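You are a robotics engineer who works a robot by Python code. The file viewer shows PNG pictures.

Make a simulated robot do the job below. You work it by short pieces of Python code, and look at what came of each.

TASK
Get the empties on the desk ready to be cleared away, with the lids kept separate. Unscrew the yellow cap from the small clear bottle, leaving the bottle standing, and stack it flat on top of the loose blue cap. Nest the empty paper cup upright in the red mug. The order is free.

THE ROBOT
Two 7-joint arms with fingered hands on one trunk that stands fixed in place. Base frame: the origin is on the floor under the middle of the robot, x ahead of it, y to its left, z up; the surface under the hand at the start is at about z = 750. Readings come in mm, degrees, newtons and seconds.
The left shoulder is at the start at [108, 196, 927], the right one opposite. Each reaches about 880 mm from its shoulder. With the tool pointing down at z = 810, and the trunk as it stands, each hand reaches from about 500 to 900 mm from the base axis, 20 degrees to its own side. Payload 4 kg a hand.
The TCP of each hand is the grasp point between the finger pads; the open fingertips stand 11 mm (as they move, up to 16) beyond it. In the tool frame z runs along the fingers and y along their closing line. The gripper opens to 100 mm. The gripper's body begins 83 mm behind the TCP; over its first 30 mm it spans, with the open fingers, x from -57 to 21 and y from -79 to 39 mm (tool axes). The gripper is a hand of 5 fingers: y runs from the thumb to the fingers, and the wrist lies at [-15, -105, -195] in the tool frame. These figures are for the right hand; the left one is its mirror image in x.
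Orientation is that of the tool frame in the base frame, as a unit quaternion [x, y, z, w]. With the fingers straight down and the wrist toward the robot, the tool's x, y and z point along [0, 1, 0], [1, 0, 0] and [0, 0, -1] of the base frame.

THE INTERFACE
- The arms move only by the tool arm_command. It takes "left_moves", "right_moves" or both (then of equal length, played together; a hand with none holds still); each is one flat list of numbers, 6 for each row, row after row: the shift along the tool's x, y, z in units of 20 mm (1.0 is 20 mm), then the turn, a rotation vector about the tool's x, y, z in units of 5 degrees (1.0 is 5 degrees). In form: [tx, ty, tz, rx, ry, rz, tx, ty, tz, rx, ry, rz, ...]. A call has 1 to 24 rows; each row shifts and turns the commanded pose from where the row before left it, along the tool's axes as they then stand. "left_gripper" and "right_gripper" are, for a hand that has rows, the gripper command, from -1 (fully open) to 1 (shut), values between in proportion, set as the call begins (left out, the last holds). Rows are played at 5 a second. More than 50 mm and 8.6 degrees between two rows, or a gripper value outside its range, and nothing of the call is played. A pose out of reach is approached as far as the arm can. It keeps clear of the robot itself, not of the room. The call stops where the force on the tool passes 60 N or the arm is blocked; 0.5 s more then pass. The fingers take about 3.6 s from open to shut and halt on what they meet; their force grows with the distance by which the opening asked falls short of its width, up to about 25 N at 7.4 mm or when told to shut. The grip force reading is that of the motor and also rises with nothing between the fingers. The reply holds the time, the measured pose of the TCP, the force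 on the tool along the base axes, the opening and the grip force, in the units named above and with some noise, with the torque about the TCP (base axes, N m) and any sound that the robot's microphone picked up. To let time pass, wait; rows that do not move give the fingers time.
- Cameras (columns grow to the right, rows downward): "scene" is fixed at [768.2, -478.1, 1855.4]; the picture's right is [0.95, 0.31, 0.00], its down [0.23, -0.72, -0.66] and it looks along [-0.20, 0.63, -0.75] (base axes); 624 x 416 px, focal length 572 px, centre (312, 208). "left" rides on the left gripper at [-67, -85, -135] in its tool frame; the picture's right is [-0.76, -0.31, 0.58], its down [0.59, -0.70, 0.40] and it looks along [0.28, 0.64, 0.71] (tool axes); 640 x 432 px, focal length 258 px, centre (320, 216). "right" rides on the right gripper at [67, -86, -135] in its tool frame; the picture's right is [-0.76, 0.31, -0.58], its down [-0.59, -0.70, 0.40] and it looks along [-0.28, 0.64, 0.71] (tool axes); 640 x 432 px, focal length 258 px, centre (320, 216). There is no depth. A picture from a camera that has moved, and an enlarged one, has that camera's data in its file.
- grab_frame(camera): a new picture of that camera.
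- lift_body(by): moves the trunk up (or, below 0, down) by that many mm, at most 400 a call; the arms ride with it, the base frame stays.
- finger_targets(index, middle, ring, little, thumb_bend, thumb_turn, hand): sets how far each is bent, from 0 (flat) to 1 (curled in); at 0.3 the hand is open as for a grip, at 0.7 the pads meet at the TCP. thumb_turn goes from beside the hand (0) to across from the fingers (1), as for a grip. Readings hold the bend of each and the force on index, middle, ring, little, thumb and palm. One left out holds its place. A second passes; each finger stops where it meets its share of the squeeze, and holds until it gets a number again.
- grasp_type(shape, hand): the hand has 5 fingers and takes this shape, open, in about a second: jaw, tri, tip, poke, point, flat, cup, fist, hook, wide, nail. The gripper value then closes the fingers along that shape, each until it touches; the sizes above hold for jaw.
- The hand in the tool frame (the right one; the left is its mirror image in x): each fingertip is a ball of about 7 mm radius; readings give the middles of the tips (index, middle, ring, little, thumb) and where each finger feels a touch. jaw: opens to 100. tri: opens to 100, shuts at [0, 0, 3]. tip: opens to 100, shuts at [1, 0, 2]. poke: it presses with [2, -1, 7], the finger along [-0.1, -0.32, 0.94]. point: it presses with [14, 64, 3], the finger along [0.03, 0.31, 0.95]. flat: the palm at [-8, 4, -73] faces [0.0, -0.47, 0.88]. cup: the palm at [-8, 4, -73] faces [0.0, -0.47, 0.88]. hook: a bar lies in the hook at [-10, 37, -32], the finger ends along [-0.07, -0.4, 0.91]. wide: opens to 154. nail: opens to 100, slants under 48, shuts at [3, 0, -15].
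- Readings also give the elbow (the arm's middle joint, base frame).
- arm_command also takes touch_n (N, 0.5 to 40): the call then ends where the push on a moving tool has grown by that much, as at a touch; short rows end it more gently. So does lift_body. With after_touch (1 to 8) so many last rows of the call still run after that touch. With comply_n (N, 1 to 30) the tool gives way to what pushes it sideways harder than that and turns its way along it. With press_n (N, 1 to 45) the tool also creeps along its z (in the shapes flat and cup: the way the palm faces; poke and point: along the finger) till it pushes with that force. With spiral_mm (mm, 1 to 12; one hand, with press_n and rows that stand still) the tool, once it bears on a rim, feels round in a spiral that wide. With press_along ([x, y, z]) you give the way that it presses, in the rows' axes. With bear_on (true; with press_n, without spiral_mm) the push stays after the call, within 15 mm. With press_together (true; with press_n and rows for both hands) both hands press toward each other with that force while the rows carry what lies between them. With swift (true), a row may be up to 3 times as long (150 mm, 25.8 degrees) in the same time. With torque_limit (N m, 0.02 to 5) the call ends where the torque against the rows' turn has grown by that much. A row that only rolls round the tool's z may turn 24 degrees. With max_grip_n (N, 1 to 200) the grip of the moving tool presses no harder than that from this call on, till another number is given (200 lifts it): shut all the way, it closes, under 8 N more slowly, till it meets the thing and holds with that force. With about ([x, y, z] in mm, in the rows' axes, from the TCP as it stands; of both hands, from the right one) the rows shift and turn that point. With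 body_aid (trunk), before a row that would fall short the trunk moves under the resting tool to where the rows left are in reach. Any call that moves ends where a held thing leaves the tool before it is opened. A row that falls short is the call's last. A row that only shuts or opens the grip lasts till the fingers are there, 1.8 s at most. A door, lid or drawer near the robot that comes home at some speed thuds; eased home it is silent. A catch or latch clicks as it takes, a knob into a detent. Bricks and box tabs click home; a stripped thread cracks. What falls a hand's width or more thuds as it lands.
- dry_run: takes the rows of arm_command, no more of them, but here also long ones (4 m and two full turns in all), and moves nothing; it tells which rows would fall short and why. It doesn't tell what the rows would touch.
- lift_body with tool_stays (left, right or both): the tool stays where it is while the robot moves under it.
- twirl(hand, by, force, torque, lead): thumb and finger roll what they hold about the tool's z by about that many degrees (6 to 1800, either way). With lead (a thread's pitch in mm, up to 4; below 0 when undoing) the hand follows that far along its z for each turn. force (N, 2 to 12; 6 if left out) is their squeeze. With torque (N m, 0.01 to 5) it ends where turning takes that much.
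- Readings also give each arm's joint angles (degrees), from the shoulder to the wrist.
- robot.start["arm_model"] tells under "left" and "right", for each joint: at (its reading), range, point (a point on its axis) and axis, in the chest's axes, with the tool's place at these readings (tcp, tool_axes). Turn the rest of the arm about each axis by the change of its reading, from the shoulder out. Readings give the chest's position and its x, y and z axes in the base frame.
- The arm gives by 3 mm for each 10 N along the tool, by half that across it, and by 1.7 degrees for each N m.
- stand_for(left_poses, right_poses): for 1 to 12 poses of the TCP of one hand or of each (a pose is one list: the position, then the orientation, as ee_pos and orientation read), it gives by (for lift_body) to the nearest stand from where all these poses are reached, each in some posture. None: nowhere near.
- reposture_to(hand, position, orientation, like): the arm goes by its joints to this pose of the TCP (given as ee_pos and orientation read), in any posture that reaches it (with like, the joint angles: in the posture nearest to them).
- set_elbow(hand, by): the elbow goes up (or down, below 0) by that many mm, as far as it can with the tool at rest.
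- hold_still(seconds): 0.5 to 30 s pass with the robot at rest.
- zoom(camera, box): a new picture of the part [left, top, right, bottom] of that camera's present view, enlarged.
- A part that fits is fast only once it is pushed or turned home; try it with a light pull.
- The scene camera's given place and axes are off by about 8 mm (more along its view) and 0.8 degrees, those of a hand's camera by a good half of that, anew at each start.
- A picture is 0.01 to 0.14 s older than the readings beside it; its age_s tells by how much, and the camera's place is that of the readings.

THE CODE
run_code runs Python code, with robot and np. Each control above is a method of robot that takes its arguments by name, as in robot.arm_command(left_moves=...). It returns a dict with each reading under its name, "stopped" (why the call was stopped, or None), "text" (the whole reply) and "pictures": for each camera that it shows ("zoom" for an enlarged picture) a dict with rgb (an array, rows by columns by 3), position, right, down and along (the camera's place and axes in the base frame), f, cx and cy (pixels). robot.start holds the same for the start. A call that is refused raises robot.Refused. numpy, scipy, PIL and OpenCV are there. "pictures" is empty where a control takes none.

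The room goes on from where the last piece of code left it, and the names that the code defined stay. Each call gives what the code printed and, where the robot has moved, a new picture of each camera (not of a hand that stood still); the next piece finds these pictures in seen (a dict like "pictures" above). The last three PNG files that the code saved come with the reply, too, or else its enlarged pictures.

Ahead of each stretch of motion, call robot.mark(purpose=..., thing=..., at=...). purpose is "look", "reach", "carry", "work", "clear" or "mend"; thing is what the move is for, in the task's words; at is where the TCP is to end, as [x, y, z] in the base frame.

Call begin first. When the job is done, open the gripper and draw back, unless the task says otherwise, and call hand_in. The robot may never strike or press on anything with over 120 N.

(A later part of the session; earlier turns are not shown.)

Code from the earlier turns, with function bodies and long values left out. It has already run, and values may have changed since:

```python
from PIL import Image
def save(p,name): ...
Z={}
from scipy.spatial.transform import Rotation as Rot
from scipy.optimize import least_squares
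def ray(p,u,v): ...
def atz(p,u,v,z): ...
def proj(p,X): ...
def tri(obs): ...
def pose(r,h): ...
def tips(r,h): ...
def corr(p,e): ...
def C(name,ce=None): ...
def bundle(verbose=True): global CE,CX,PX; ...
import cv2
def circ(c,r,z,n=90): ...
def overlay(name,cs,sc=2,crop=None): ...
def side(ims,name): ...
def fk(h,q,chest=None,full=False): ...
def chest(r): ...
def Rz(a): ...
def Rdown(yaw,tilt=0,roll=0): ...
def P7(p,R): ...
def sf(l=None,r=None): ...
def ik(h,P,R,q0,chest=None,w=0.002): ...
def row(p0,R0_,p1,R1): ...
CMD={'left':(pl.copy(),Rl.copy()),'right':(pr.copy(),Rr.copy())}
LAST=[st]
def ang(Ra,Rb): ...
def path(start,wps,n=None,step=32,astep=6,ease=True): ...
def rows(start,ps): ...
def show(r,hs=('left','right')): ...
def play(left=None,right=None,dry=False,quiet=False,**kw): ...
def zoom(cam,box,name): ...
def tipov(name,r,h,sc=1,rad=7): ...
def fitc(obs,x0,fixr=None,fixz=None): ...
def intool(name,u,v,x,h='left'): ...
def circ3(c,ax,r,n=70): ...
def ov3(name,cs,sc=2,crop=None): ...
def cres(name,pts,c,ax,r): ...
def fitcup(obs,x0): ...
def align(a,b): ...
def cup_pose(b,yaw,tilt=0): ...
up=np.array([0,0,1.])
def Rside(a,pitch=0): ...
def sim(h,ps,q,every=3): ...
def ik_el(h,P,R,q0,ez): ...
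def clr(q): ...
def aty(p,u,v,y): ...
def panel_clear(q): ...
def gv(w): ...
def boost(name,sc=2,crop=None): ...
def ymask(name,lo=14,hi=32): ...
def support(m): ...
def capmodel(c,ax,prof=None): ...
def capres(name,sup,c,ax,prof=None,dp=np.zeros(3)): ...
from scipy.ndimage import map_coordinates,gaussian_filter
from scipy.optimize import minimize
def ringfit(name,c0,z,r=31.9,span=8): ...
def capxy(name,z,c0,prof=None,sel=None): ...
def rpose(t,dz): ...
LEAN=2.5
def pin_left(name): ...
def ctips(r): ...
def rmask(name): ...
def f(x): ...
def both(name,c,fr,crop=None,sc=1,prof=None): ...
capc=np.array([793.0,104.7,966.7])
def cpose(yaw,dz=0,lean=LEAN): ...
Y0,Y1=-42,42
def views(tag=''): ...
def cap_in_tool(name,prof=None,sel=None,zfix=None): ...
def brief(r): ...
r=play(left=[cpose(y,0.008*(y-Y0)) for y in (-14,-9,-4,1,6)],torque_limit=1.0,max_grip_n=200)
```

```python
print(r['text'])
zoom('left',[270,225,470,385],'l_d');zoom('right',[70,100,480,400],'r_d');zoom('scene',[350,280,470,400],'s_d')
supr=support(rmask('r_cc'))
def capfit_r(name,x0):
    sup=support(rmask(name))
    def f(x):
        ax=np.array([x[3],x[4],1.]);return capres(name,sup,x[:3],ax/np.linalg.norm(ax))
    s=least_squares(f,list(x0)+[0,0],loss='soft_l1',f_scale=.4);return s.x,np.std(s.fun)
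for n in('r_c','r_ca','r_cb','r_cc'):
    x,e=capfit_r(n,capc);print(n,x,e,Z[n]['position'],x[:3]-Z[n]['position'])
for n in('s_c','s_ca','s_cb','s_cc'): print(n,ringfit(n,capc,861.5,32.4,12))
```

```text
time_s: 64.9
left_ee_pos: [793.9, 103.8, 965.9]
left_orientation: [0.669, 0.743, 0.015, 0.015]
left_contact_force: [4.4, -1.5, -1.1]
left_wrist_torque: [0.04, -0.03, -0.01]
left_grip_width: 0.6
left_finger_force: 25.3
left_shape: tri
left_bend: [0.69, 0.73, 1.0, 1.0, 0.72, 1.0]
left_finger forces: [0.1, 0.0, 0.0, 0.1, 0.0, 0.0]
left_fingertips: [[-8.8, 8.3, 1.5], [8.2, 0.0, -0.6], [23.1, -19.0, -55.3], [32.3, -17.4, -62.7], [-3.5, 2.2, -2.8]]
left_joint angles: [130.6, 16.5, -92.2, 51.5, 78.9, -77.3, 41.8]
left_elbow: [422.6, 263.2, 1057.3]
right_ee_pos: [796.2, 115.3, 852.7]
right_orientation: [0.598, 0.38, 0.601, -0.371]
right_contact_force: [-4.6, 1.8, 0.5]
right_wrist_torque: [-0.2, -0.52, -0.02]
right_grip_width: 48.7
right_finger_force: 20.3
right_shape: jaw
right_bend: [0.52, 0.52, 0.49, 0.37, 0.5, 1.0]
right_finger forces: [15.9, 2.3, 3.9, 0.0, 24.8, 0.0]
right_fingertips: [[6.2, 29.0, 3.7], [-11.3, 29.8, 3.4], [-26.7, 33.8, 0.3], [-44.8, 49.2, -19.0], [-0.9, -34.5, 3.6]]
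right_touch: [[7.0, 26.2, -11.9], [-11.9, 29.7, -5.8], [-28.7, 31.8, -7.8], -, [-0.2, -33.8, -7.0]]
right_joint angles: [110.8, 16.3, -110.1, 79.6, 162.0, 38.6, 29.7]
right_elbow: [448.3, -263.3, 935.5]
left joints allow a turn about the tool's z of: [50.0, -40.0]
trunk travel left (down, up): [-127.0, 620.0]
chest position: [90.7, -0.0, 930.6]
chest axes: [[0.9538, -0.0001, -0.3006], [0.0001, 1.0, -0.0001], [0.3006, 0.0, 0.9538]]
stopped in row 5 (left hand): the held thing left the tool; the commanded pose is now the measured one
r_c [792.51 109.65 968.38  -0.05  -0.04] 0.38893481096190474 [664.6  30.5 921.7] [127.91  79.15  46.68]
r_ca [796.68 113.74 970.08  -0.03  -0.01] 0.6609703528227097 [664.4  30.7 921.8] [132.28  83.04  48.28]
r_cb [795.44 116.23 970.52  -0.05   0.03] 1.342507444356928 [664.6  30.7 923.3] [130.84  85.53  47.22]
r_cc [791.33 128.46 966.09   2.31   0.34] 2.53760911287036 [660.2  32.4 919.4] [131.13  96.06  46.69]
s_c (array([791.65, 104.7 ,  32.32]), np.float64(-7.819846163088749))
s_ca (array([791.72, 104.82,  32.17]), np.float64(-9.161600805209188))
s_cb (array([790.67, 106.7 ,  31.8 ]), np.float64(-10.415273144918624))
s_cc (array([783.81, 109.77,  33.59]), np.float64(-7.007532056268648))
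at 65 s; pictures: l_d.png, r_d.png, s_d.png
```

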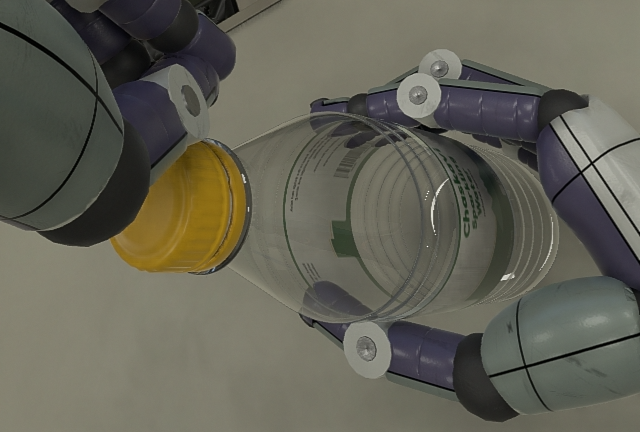

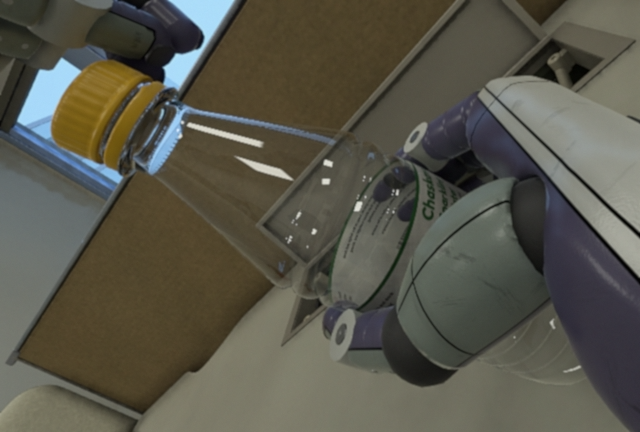

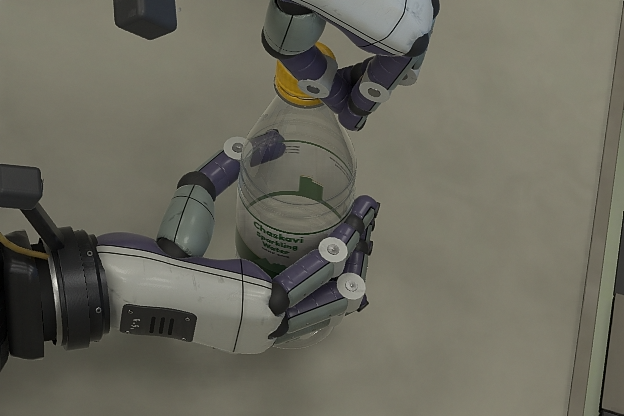

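```python
CMD['left']=(np.array([793.5,104.0,965.3]),Rdown(6,LEAN))
p0,R0c=CMD['left']
robot.mark(purpose='mend',thing='yellow cap',at=[796.,102.,993.])
r=play(left=path(CMD['left'],[(p0+[9,-4,7],R0c),(p0+[10,-5,18],Rdown(2,LEAN)),([796,102,993],Rdown(-14,4))],n=7),max_grip_n=10);brief(r);print(r.get('right_touch'))
zoom('left',[270,205,480,385],'l_d');zoom('right',[70,100,480,400],'r_d');zoom('scene',[350,280,470,400],'s_d')
```

```text
t 66.8 stopped None chest [90.7, -0.1, 930.6]
left pos [795.1 102.  993.2] err [-0.9  0.   0.2] aerr [-0.14  0.1  -0.23] F [0.6, 0.5, 0.3] T [0.01, -0.04, 0.0] w 0.0 gf 2.8 [0.0, 0.0, 0.0, 0.0, 0.0, 0.0]
   q [129.3, 17.6, -84.1, 46.4, 85.5, -73.9, 16.6] elbow [418.1, 271.7, 1053.2] bend [0.72, 0.72, 0.95, 0.97, 0.7, 1.0]
   tips [[-9.6, 2.7, 1.8], [8.5, 2.6, 3.6], [22.9, -16.8, -43.8], [31.9, -15.7, -51.9], [0.7, -4.7, 2.3]]
  >> left joints allow a turn about the tool's z of [30.0, -60.0]
t 66.8 None | L F [0.6, 0.5, 0.3] T [0.01, -0.04, 0.0] w 0.0 [0.0, 0.0, 0.0, 0.0, 0.0, 0.0] | R F [0.0, 0.0, -0.4] T [0.0, -0.01, -0.01] [16.8, 1.1, 3.4, 0.0, 20.7, 0.1] []
[[5.6, 27.2, -13.1], [-10.8, 27.7, -5.7], [-28.1, 28.9, -9.3], None, [2.0, -32.3, -4.4]]
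at 67 s; pictures: scene, left, l_d.png, r_d.png, s_d.png
```

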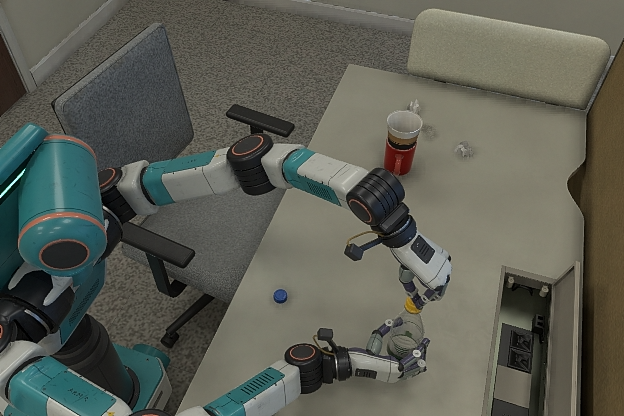

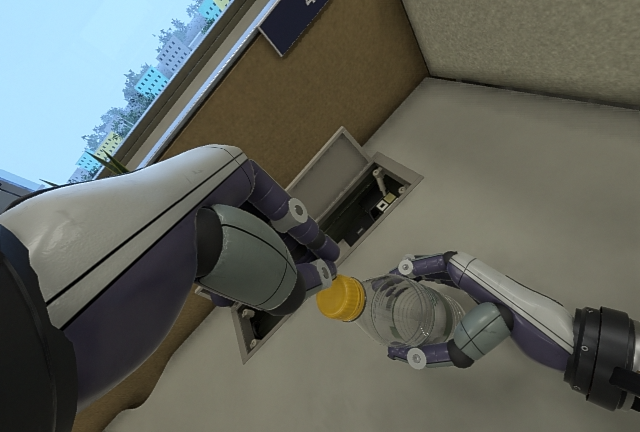

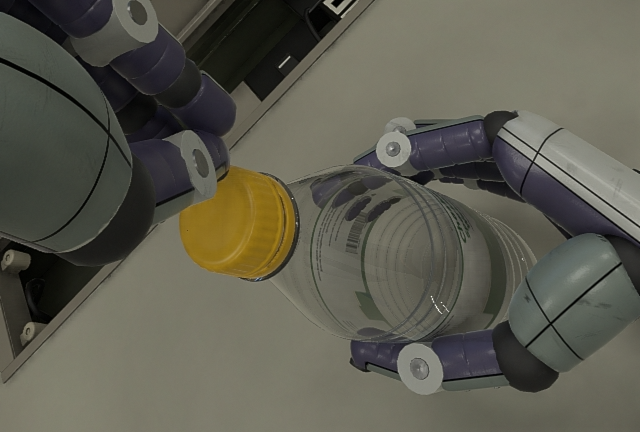

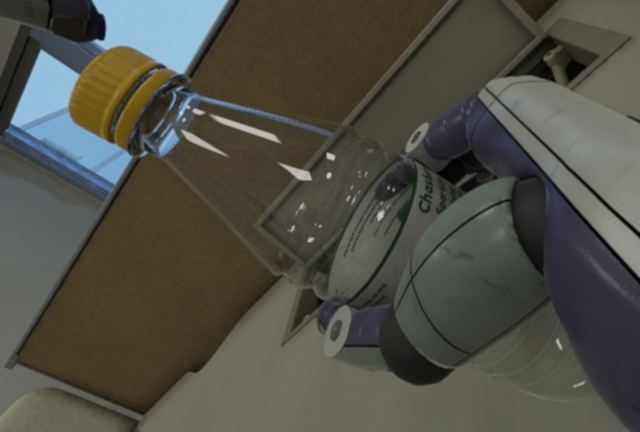

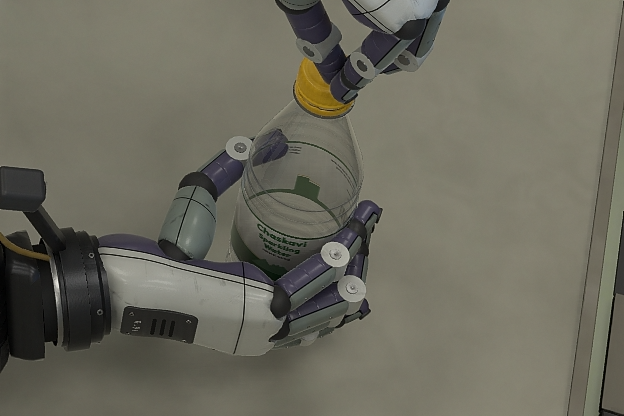

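```python
r=robot.grasp_type(shape='jaw',hand='left');LAST.append(r);show(r,['left','right'])
zoom('left',[290,240,480,370],'l_e');zoom('right',[70,100,400,370],'r_e');zoom('scene',[360,285,470,375],'s_e')
pin_left('l_e')
c,_,e=cap_in_tool('l_e');print(c,e,cap_in_tool('l_e',zfix=966.7))
print('ring scene',ringfit('s_e',[790,108],861.5,32.4,10),'ring left',ringfit('l_e',[790,108],861.5,32.4,10))
print('before: ring left',ringfit('l_cap6',[790,105],861.5,32.4,10))
```

```text
t 67.7 stopped None chest [90.7, -0.1, 930.6]
left pos [795.3 102.2 993.3] err [-0.7  0.2  0.3] aerr [-0.31  0.12 -0.16] F [0.8, 0.2, -0.2] T [-0.01, 0.0, 0.02] w 98.4 gf 0.0 [0.0, 0.1, 0.0, 0.0, 0.1, 0.0]
   q [129.3, 17.5, -84.1, 46.4, 85.5, -74.0, 16.6] elbow [418.1, 271.7, 1053.2] bend [0.32, 0.31, 0.34, 0.43, 0.3, 1.0]
   tips [[-6.7, 53.8, 0.8], [10.0, 55.2, 4.4], [27.9, 50.5, 2.5], [43.6, 41.5, -15.9], [0.2, -56.1, 3.0]]
right pos [797.7 115.6 853.1] err [-0.41 -0.9   0.5 ] aerr [-0.79 -0.88  0.06] F [-0.1, -0.8, 0.5] T [-0.01, -0.02, -0.01] w 49.6 gf 20.3 [16.9, 1.6, 3.3, 0.0, 21.1, 0.1]
   q [110.9, 16.4, -110.0, 79.5, 163.0, 38.1, 29.9] elbow [448.1, -266.8, 935.6] bend [0.52, 0.53, 0.5, 0.34, 0.49, 1.0]
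   tips [[6.1, 29.0, 3.8], [-11.5, 29.6, 2.2], [-27.3, 31.7, -0.5], [-44.3, 52.2, -20.3], [-0.4, -33.4, 2.9]]
[785.69 115.54 969.85] 0.38 (array([787.62, 116.66, 966.71]), array([ 12.19, -13.49,  25.42]), np.float64(0.38))
ring scene (array([787.16, 107.04,  32.42]), np.float64(-7.264535912004702)) ring left (array([791.36, 102.32,  32.36]), np.float64(-3.609300840638812))
before: ring left (array([793.04, 104.47,  32.36]), np.float64(-4.84082877685717))
at 68 s; pictures: scene, left, l_e.png, r_e.png, s_e.png
```

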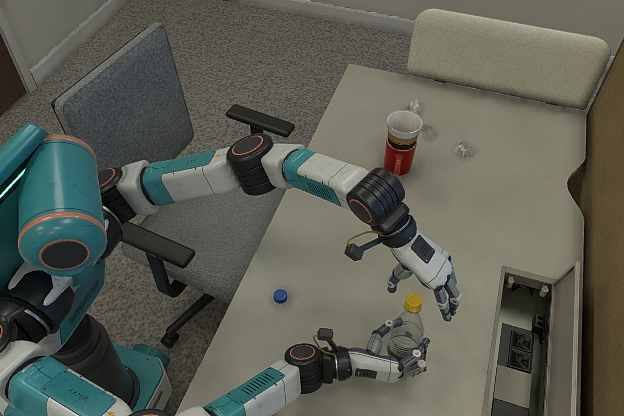

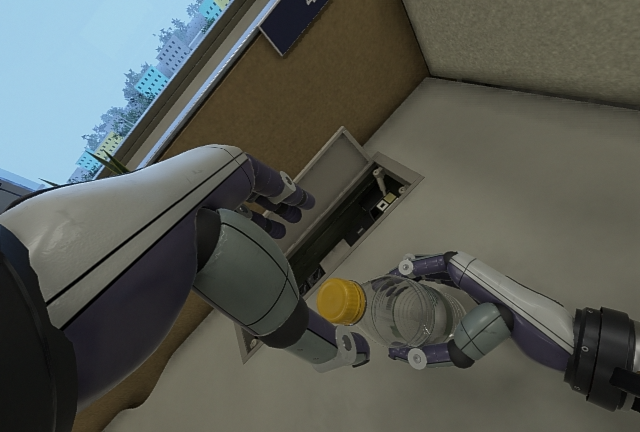

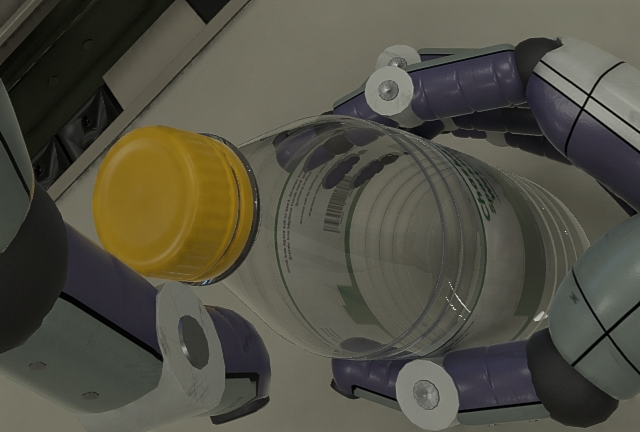

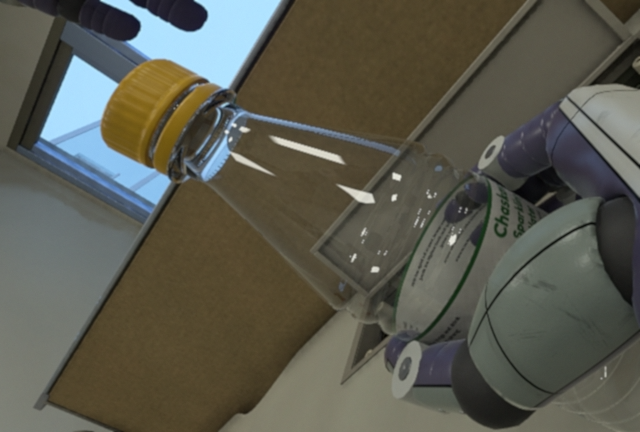

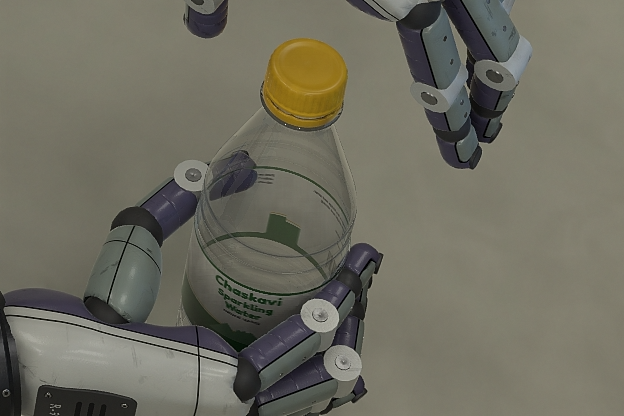

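```python
print(r['right_ee_pos'],r['right_orientation'])
def ringfit3(name,c0,ax,r=32.4,span=8):
    p=C(name);im=np.asarray(p['rgb']).astype(float);gch=(im[...,1]-im[...,0])/(im.sum(2)+30);k=max(.8,p['f']/np.linalg.norm(c0-p['position'])/2.1)
    gch=gaussian_filter(gch,1.0*k)-gaussian_filter(gch,4*k)
    def sc(x):
        uv=proj(p,circ3(np.array([x[0],x[1],c0[2]]),ax,x[2],240));return -np.clip(map_coordinates(gch,[uv[:,1],uv[:,0]],order=1),-.01,.02).mean()*1000
    best=min(([c0[0]+a,c0[1]+b,r] for a in np.arange(-span,span,.7) for b in np.arange(-span,span,.7)),key=sc)
    s=minimize(sc,best,method='Nelder-Mead',options=dict(initial_simplex=np.array(best)+np.vstack([np.zeros(3),.4*np.eye(3)])));return s.x,s.fun
def bottle_scene(name,c0,zc=966.5):
    ax=up.copy();sup=support(ymask(name))
    for i in range(2):
        c=least_squares(lambda x:capres(name,sup,np.array([x[0],x[1],zc]),ax),c0[:2],loss='soft_l1',f_scale=.4).x
        g,_=ringfit3(name,np.array([c0[0],c0[1],zc-105]),ax,span=10)
        ax=np.array([c[0]-g[0]-0.2,c[1]-g[1]+0.4,105]);ax/=np.linalg.norm(ax)
    return c,g,ax,np.array([g[0],g[1],zc-105])-ax*111
c,gq,ax,base=bottle_scene('s_e',[788,108],968);print(c,gq,np.degrees(ax[:2]),base)
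Rr2=Rot.from_quat(r['right_orientation']).as_matrix();pr2=np.array([797.3,117.0,853.0]);CMD['right']=(pr2,Rr2)
Rstr=align(ax,up);base2=np.array([790.5,base[1]+1,750.5])
goal=(base2+Rstr@(pr2-base),Rstr@Rr2);print(goal[0])
psr=path(CMD['right'],[goal],n=5);play(right=psr,dry=True);q=sim('right',psr,r['right_joint angles'],5);print(panel_clear(q))
```

```text
[797.7, 115.6, 853.1] [0.602, 0.374, 0.597, -0.376]
[784.36 117.64] [787.35 103.96  32.12] [-1.72  7.61] [790.69  89.22 753.03]
[800.17 104.49 853.03]
every row is in reach
right fingertips at the last pose, as now bent (base frame): [[828.0, 95.0, 857.0], [827.0, 97.0, 840.0], [827.0, 95.0, 824.0], [836.0, 71.0, 803.0], [770.0, 122.0, 857.0]]
0 [798. 115. 853.] [ 110.   16. -110.   79.  162.   38.   31.] 0.0 elbow [ 446. -265.  932.] wrist [618. -14. 838.]
4 [800. 104. 853.] [ 106.   18. -106.   79.  158.   38.   37.] 0.0 elbow [ 444. -274.  914.] wrist [620. -22. 828.]
43.48720897556167
at 68 s; pictures: scene
```

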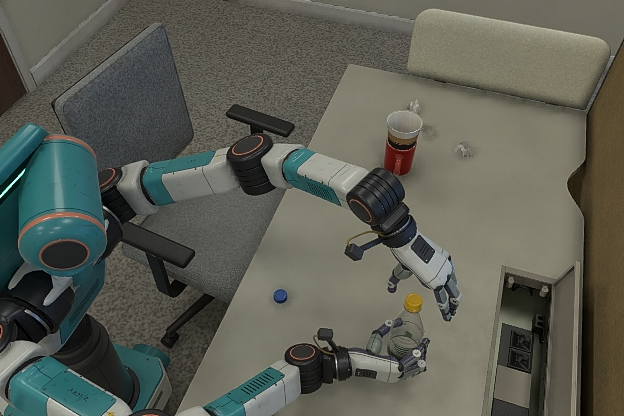

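```python
supl=support(ymask('l_e'));s=least_squares(lambda x:capres('l_e',supl,x,ax),[786,116,968],loss='soft_l1',f_scale=.3);print(s.x,np.std(s.fun));cl=s.x
gl,_=ringfit3('l_e',np.array([790,104,cl[2]-105]),ax);print(gl,_,np.degrees((cl[:2]-gl[:2])/105))
def botcs(c,ax): return [circ3(c-ax*d,ax,rr) for d,rr in((1.6,15.1),(17.6,15.6),(105,32.3),(151.5,32.3),(213,30))]
cc3=np.array([c[0],c[1],968])
side([ov3('l_e',botcs(cl,ax),1),ov3('r_d',botcs(cc3+[1,3,1],ax),1),ov3('s_e',botcs(cc3,ax),1,[150,0,450,416])],'o3.png')
```

```text
[785.59 117.06 969.45] 0.2954378579628383
[789.5  103.26  32.57] -9.111580986173024 [-2.13  7.53]
at 68 s; pictures: o3.png
```

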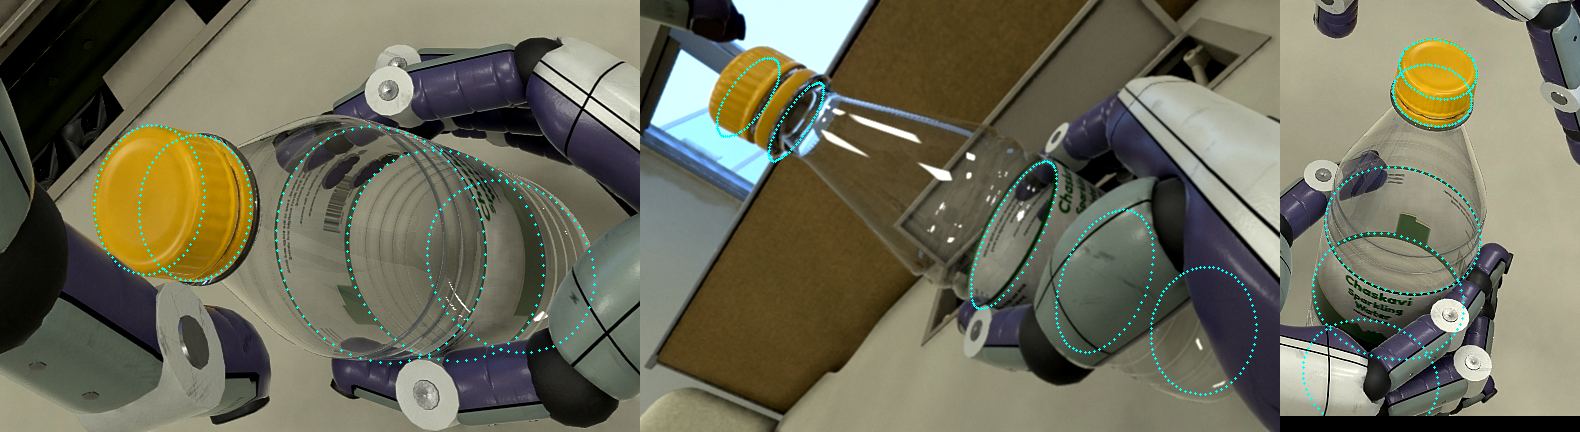

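```python
ax=np.array([np.radians(-1.85),np.radians(7.55),1.]);ax/=np.linalg.norm(ax);Rstr=align(ax,up)
base2=np.array([790.5,101.5,753.2]);goal=(base2+Rstr@(pr2-base),Rstr@Rr2)
robot.mark(purpose='mend',thing='small clear bottle',at=[float(x) for x in goal[0]-[0,0,5]])
psr=path(CMD['right'],[goal],n=7);psl=path(CMD['left'],[([791,102,988],Rdown(-37,3.5))],n=7)
r=play(left=psl,right=psr,left_gripper=gv(50),quiet=True);brief(r)
r=play(right=path(CMD['right'],[(goal[0]-[0,0,10],goal[1])],n=8,ease=False),touch_n=7.0);brief(r);print(r.get('right_touch'))
if r['stopped']: CMD['right']=(np.array([goal[0][0],goal[0][1],r['right_ee_pos'][2]]),goal[1])
zoom('left',[280,210,470,370],'l_f');zoom('scene',[360,285,470,375],'s_f');zoom('right',[50,45,290,235],'r_f')
cl,_,e=cap_in_tool('l_f');print(cl,e,cap_in_tool('l_f',zfix=966.7),ringfit3('l_f',np.array([791,102,861.7]),up),ringfit3('s_f',np.array([791,102,861.5]),up))
```

```text
t 69.8 None | L F [-0.6, -0.3, 0.1] T [0.0, 0.03, -0.02] w 50.2 [0.0, 0.0, 0.0, 0.0, 0.0, 0.1] | R F [0.1, -0.5, -0.8] T [0.01, -0.03, -0.01] [16.9, 1.7, 3.3, 0.0, 21.1, 0.0] []
t 72.1 stopped stopped in row 8 (right hand): the force on the tool changed by as much as was asked; the commanded pose now lies on the row's line, as far along as the tool got chest [90.3, -0.1, 930.6]
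right pos [802.7 112.2 851.4] err [ 2.33 -3.81  5.73] aerr [ 0.24 -0.17  0.31] F [-1.1, -0.2, 2.4] T [0.0, 0.03, 0.01] w 49.7 gf 20.4 [15.5, 1.3, 3.0, 0.1, 19.0, 0.0]
   q [105.9, 16.6, -104.8, 77.6, 158.0, 37.3, 35.8] elbow [445.1, -267.1, 906.9] bend [0.52, 0.53, 0.51, 0.34, 0.49, 1.0]
   tips [[6.1, 29.0, 3.8], [-11.5, 29.6, 2.2], [-27.7, 31.2, 0.7], [-44.3, 52.2, -20.3], [-0.4, -33.4, 2.9]]
  >> right joints allow a turn about the tool's z of [0.0, -90.0]
  >> stopped in row 8 (right hand) the force on the tool changed by as much as was asked; the commanded pose now lies on the row's line, as far along as the tool got
t 72.1 stopped in row 8 (right hand): the force on the tool changed by as much as was asked; the commanded pose now lies on the row's line, as far along as the tool got | L F [0.4, -0.3, 0.0] T [-0.01, 0.01, -0.06] w 50.4 [0.0, 0.0, 0.0, 0.1, 0.0, 0.1] | R F [-1.1, -0.2, 2.4] T [0.0, 0.03, 0.01] [15.5, 1.3, 3.0, 0.1, 19.0, 0.0] []
[[8.2, 27.0, -14.2], [-12.6, 26.7, -5.9], [-28.6, 30.2, -10.1], None, [0.8, -31.7, -5.2]]
[792.04  99.87 968.25] 0.25 (array([793.18,  99.83, 966.7 ]), array([-0.42,  1.74, 21.44]), np.float64(0.25)) (array([793.17, 100.15,  32.61]), np.float64(-7.476771913428897)) (array([790.75, 100.45,  32.33]), np.float64(-11.054697049422769))
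at 72 s; pictures: scene, right, left, l_f.png, s_f.png, r_f.png
```

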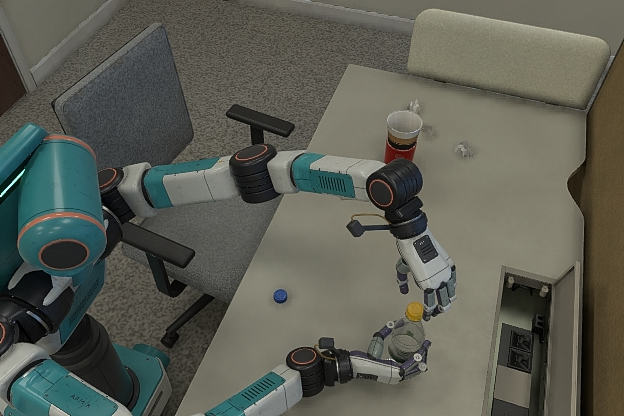

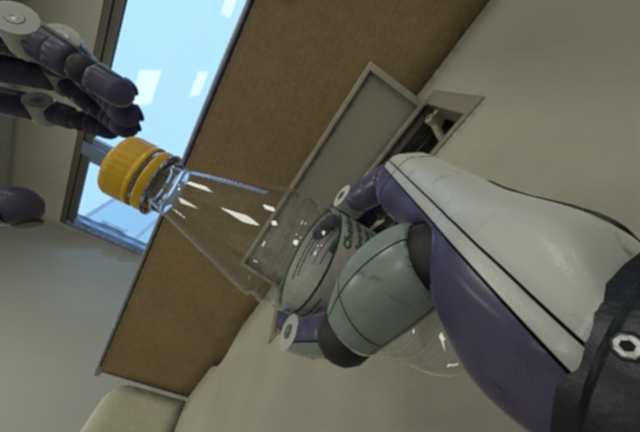

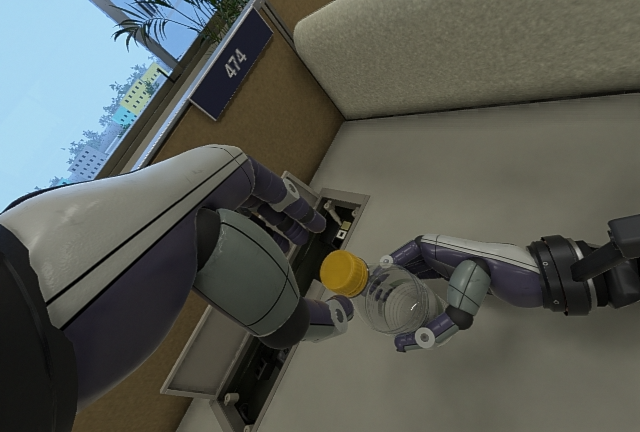

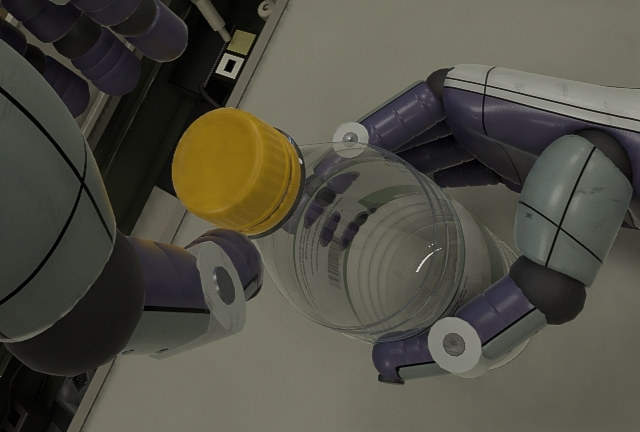

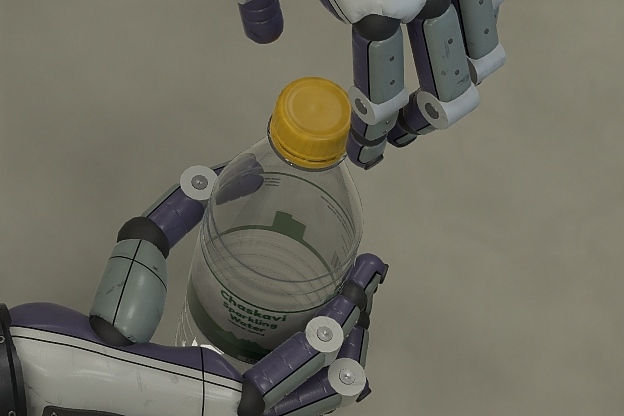

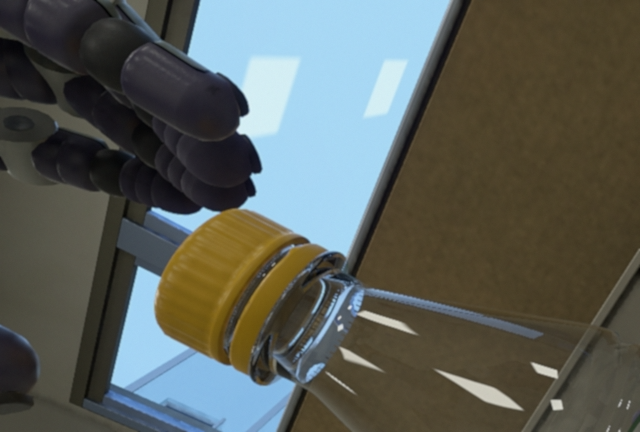

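```python
capc=np.array([792.6,99.85,967.3]);CT=np.array([3.0,-0.7,3.2]);Y0,Y1=-41,42
robot.mark(purpose='mend',thing='yellow cap',at=[float(x) for x in cpose(Y0)[0]])
psl=path(CMD['left'],[cpose(-40,9),cpose(Y0)],n=5);psr=path(CMD['right'],[(CMD['right'][0]-[0,0,2.8],CMD['right'][1])],n=5)
r=play(left=psl,right=psr,left_gripper=gv(41));brief(r)
views('');print(cap_in_tool('l_c'),cap_in_tool('l_c',zfix=967.3))
```

```text
t 73.4 stopped None chest [90.3, -0.1, 930.7]
left pos [789.9  97.  963.8] err [-1.15 -0.22 -0.73] aerr [-0.42  0.06 -0.34] F [-0.2, 0.6, 0.6] T [0.0, -0.02, 0.04] w 40.1 gf 0.1 [0.1, 0.1, 0.0, 0.0, 0.0, 0.0]
   q [123.5, 15.6, -73.6, 35.8, 95.9, -77.1, -18.9] elbow [430.6, 263.5, 1025.2] bend [0.53, 0.53, 0.54, 0.55, 0.54, 1.0]
   tips [[-6.0, 27.3, 3.4], [10.9, 28.7, 3.8], [26.4, 28.0, 0.0], [43.2, 30.5, -11.5], [-0.3, -28.8, 2.9]]
right pos [802.6 112.6 850.9] err [ 2.23 -3.41  2.3 ] aerr [ 0.33 -0.31  0.3 ] F [0.2, -1.0, 5.3] T [-0.05, 0.04, 0.01] w 49.7 gf 20.2 [15.4, 1.3, 3.6, 0.0, 19.2, 0.0]
   q [105.8, 16.6, -104.7, 77.6, 157.8, 37.5, 35.7] elbow [447.1, -267.2, 905.6] bend [0.52, 0.53, 0.51, 0.34, 0.49, 1.0]
   tips [[6.1, 29.0, 3.8], [-11.5, 29.6, 2.2], [-27.9, 30.9, 0.5], [-44.3, 52.2, -20.3], [-0.4, -33.4, 2.9]]
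  >> left joints allow a turn about the tool's z of [10.0, -90.0]
  >> right joints allow a turn about the tool's z of [0.0, -80.0]
t 73.4 None | L F [-0.2, 0.6, 0.6] T [0.0, -0.02, 0.04] w 40.1 [0.1, 0.1, 0.0, 0.0, 0.0, 0.0] | R F [0.2, -1.0, 5.3] T [-0.05, 0.04, 0.01] [15.4, 1.3, 3.6, 0.0, 19.2, 0.0] []
(array([791.8 , 100.29, 968.5 ]), array([ 2.8 , -1.28, -4.03]), np.float64(0.44)) (array([792.89, 100.21, 967.3 ]), array([ 3.46, -0.46, -2.8 ]), np.float64(0.43))
at 73 s; pictures: scene, left, l_c.png, r_c.png, s_c.png
```

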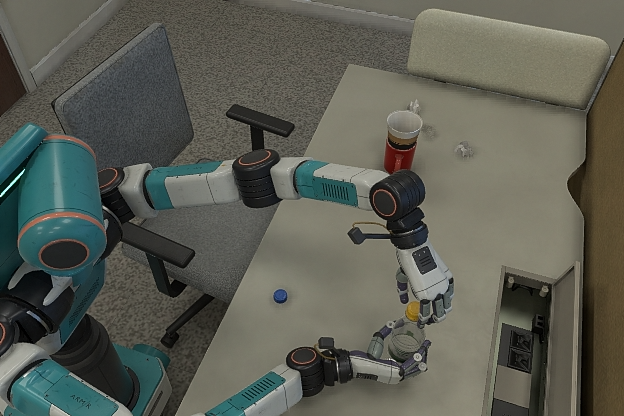

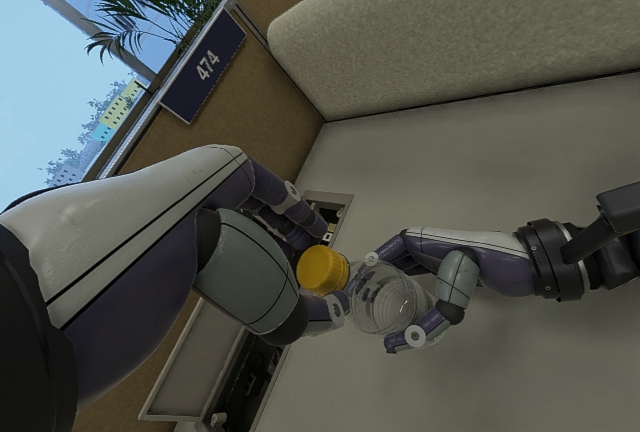

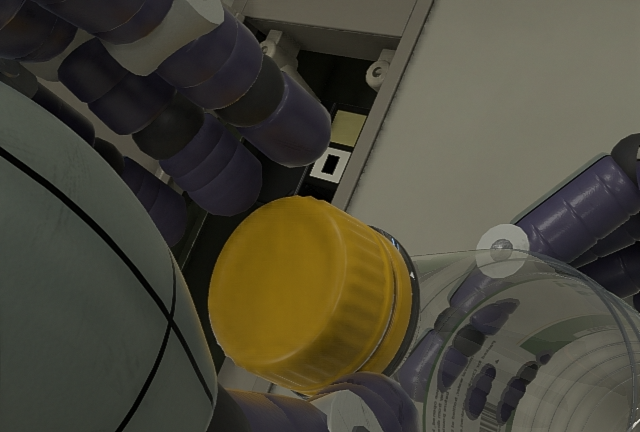

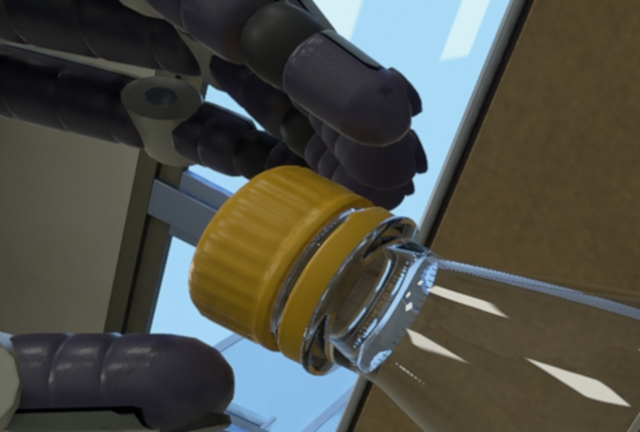

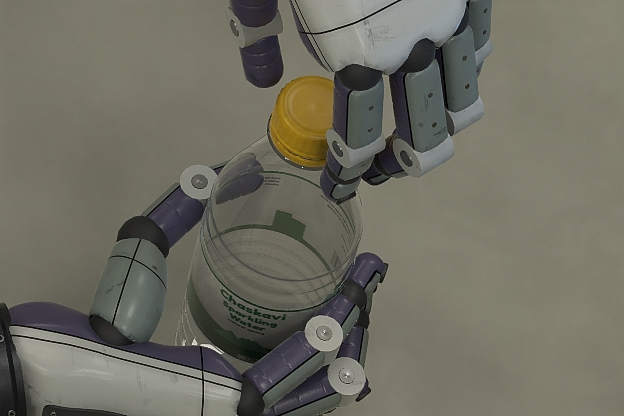

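```python
robot.mark(purpose='work',thing='yellow cap',at=[float(x) for x in cpose(Y1)[0]])
r=play(left=[CMD['left']]*2,left_gripper=1,max_grip_n=10,quiet=True);brief(r);print(r['left_fingertips'],r.get('left_touch'))
views('a')
if r['left_finger forces'][4]>4 and not r['stopped']:
    r=play(left=[cpose(y,0.008*(y-Y0)) for y in (-38,-33,-27,-22)],torque_limit=0.5,quiet=True);brief(r);print(r['left_fingertips'],r.get('left_touch'))
    views('b')
side([np.vstack([Z['l_ca']['rgb'][100:,100:500],Z['l_cb']['rgb'][100:,100:500]]),np.vstack([Z['r_ca']['rgb'][100:,50:500],Z['r_cb']['rgb'][100:,50:500]])],'o4.png')
```

```text
t 75.3 None | L F [-0.9, -0.4, 0.1] T [0.0, -0.02, 0.07] w 21.6 [5.3, 1.9, 0.0, 0.0, 7.7, 0.0] | R F [0.8, 1.1, 4.6] T [0.09, 0.08, 0.01] [16.6, 1.5, 3.6, 0.0, 20.4, 0.0] []
[[-6.5, 14.6, 3.7], [10.5, 19.0, 4.8], [27.8, 12.1, 0.0], [43.6, 13.0, -11.3], [0.5, -21.9, 3.2]] [[-3.7, 10.7, 1.8], [9.4, 14.5, 3.5], None, None, [2.1, -16.1, 3.6]]
t 76.6 None | L F [-0.7, -0.6, -0.4] T [0.01, 0.0, -0.17] w 20.5 [6.8, 3.6, 0.0, 0.0, 9.1, 0.0] | R F [3.3, 1.7, 5.6] T [-0.01, 0.03, 0.18] [18.1, 1.2, 3.3, 0.1, 19.0, 0.0] []
[[-5.7, 12.9, 2.4], [10.3, 19.5, 3.8], [27.8, 12.1, 0.0], [43.6, 13.0, -11.3], [3.4, -21.2, 2.6]] [[-2.5, 9.9, 1.5], [9.9, 15.6, 3.7], None, None, [4.5, -16.1, 2.9]]
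at 77 s; pictures: scene, left, r_cb.png, s_cb.png, o4.png
```

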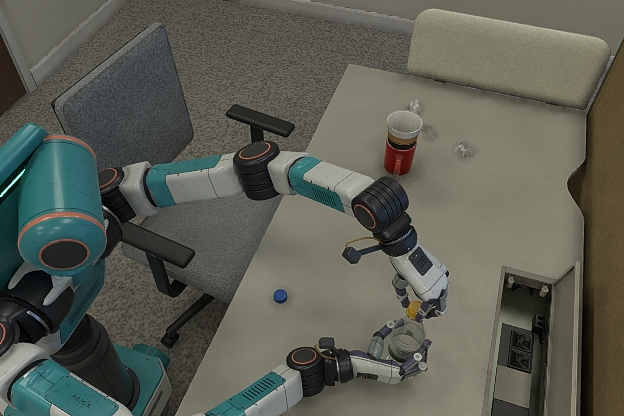

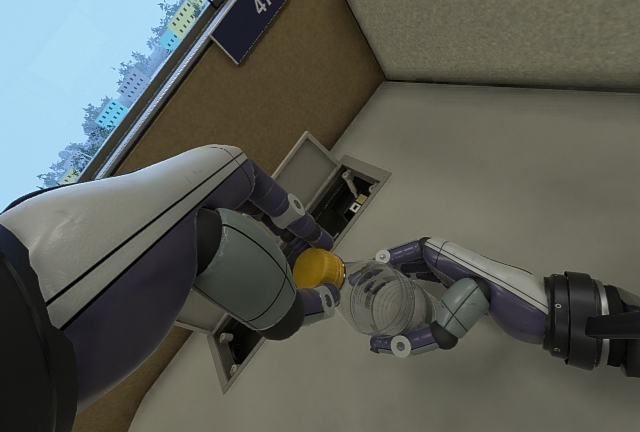

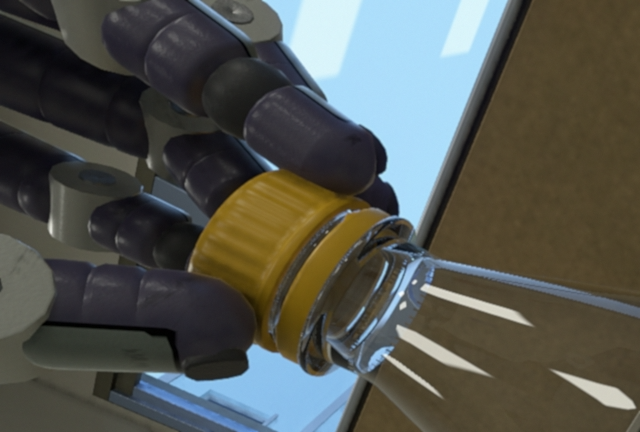

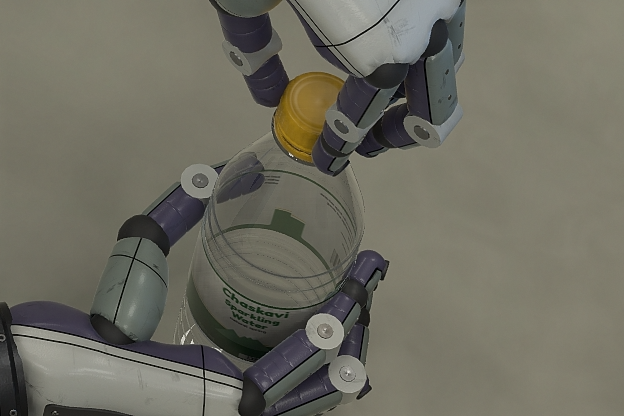

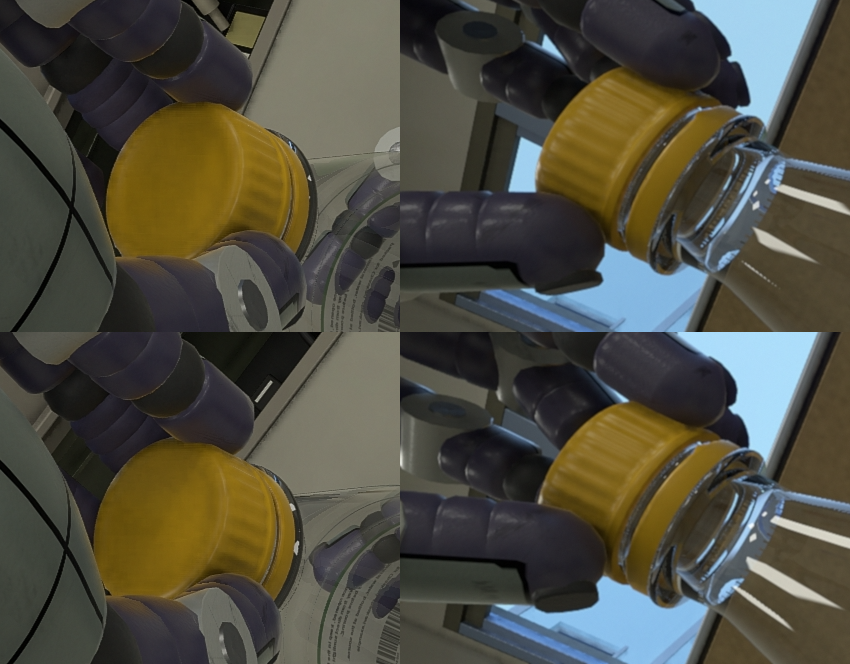

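```python
def unwrap(name,c,a0,a1,z0=2.5,z1=9.5,r=15.2,res=6):
    p=C(name);im=np.asarray(p['rgb']).astype(float).sum(2)
    A,D=np.meshgrid(np.radians(np.arange(a0,a1,1/res)),np.linspace(z0,z1,50))
    X=np.stack([c[0]+r*np.cos(A),c[1]+r*np.sin(A),c[2]-D],-1);uv=proj(p,X)
    s=map_coordinates(im,[uv[...,1],uv[...,0]],order=1);s=s-gaussian_filter(s,(3,25))
    return np.repeat(np.clip(128+s*5,0,255).astype(np.uint8)[...,None],3,2)
def rmask2(name):
    im=np.asarray(Z[name]['rgb']).astype(np.uint8);hsv=cv2.cvtColor(im,cv2.COLOR_RGB2HSV)
    m=((hsv[...,0]>=17)&(hsv[...,0]<=32)&(im[...,0].astype(int)-im[...,2]>62)).astype(np.uint8)
    m=cv2.morphologyEx(m,cv2.MORPH_OPEN,np.ones((7,7),np.uint8));n,l,s,_=cv2.connectedComponentsWithStats(m)
    return np.isin(l,[i for i in range(1,n) if s[i,4]>0.1*s[1:,4].max()])
sup=support(rmask2('r_c'));cr=least_squares(lambda x:capres('r_c',sup,x,up),capc,loss='soft_l1').x;rel=cr-Z['r_c']['position'];print(cr)
rowsI=[]
for n in('r_c','r_ca','r_cb'):
    for k in('right','down','along','position'): Z[n][k]=Z['r_c'][k]
    rowsI+=[unwrap(n,cr,150,290),np.zeros((4,840,3),np.uint8)]
Image.fromarray(np.vstack(rowsI)).save('o5.png')
side([boost(n,3,[170,150,430,390]) for n in('r_ca','r_cb')],'o6.png')
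```

```text
[800.58 109.23 974.07]
at 77 s; pictures: o5.png, o6.png
```

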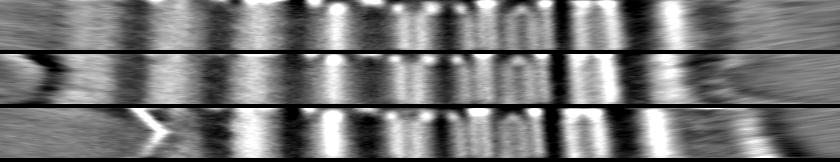

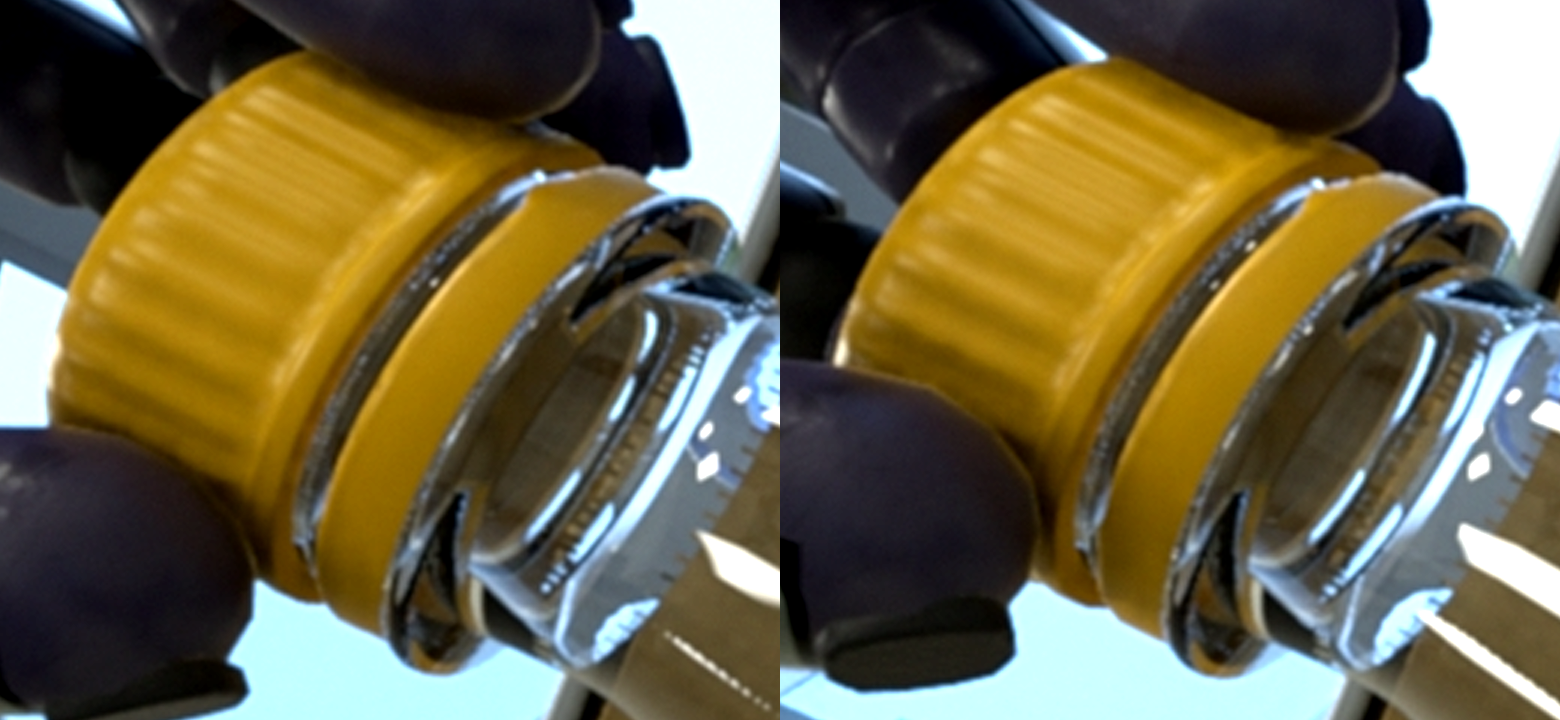

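```python
r=play(left=[cpose(y,0.008*(y-Y0)) for y in (-19,-16)],torque_limit=0.5,quiet=True);brief(r);print(r['left_fingertips'],r.get('left_touch'))
views('c')
def ribs(names,out):
    I=[]
    for n in names:
        for k in('right','down','along','position'): Z[n][k]=Z['r_c'][k]
        I+=[unwrap(n,cr,150,290),np.zeros((4,840,3),np.uint8)]
    Image.fromarray(np.vstack(I)).save(out)
ribs(['r_ca','r_cb','r_cc'],'o7.png')
```

```text
t 77.5 None | L F [0.1, -2.2, 0.1] T [-0.01, -0.03, -0.06] w 20.4 [1.9, 4.7, 2.8, 0.1, 6.0, 0.0] | R F [-1.5, 1.9, 6.1] T [-0.08, -0.02, 0.04] [15.8, 0.9, 3.1, 0.1, 20.7, 0.0] []
[[-5.2, 10.1, 3.1], [11.3, 17.7, 4.4], [27.8, 11.7, 0.7], [42.3, 10.7, -10.6], [-4.5, -17.0, 1.8]] [[-1.2, 7.5, 2.3], [11.5, 12.9, 3.3], [24.4, 8.0, -0.9], None, [-0.6, -13.2, 1.7]]
at 78 s; pictures: scene, left, r_cc.png, s_cc.png, o7.png
```

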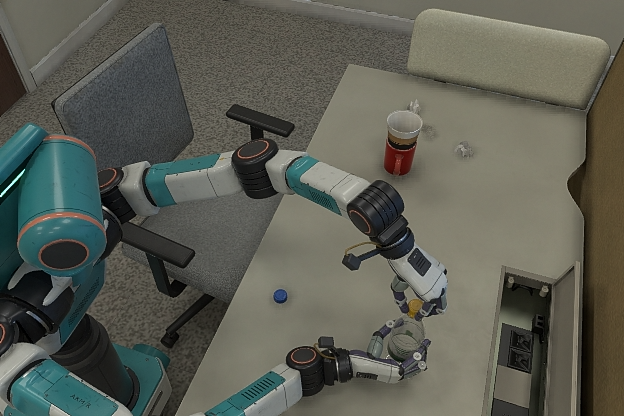

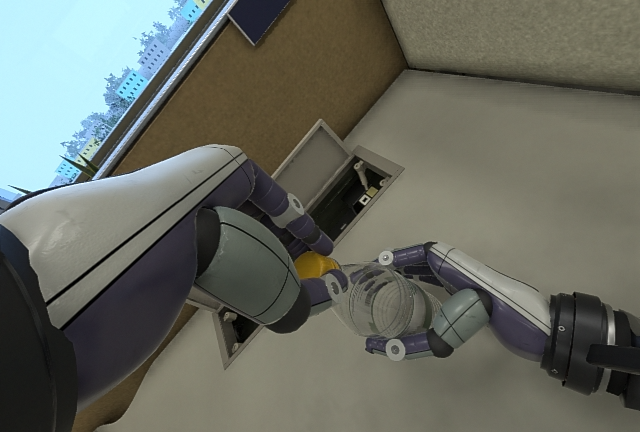

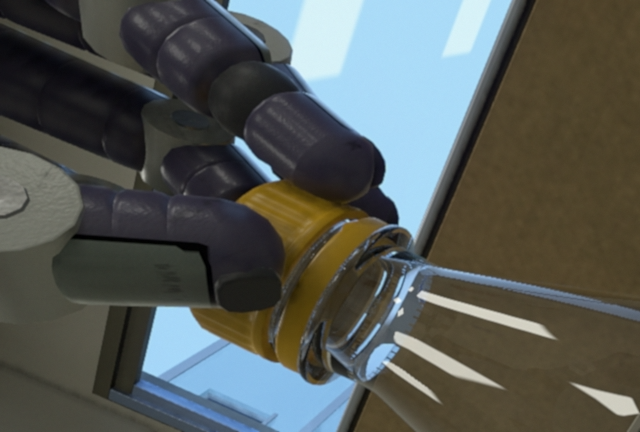

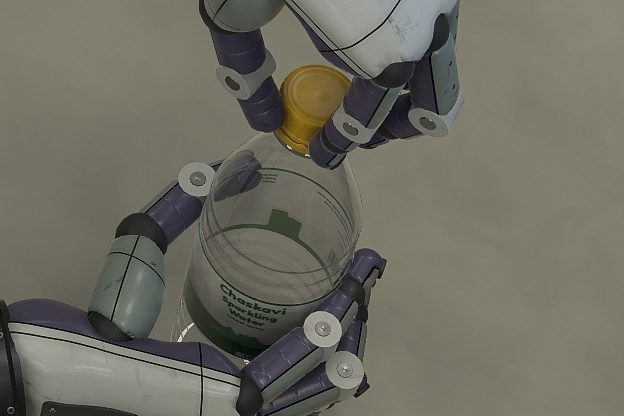

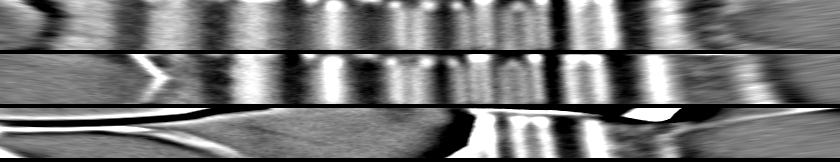

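```python
DZ=0.4
ps=[CMD['left']]*3+[cpose(y,DZ) for y in(-20,-28,-36,-41)]
r=play(left=ps,left_gripper=gv(39),max_grip_n=8,quiet=True);brief(r);print(r['left_fingertips'])
views('d');print(cap_in_tool('l_cd'),cap_in_tool('l_cd',zfix=967.7))
```

```text
t 80.5 None | L F [0.8, 0.2, -0.2] T [0.02, 0.01, -0.02] w 38.8 [0.0, 0.0, 0.1, 0.0, 0.0, 0.0] | R F [-0.9, -1.0, 5.1] T [-0.06, 0.03, -0.04] [15.8, 0.7, 2.7, 0.0, 18.5, 0.0] []
[[-6.5, 26.2, 3.8], [10.8, 26.5, 4.3], [26.6, 27.3, -0.1], [43.2, 28.1, -11.9], [-0.4, -29.0, 2.7]]
(array([794.48, 103.39, 966.91]), array([ 6.91, -1.38, -2.05]), np.float64(1.18)) (array([793.73, 103.44, 967.7 ]), array([ 6.45, -1.94, -2.86]), np.float64(1.17))
at 81 s; pictures: scene, left, l_cd.png, r_cd.png, s_cd.png
```

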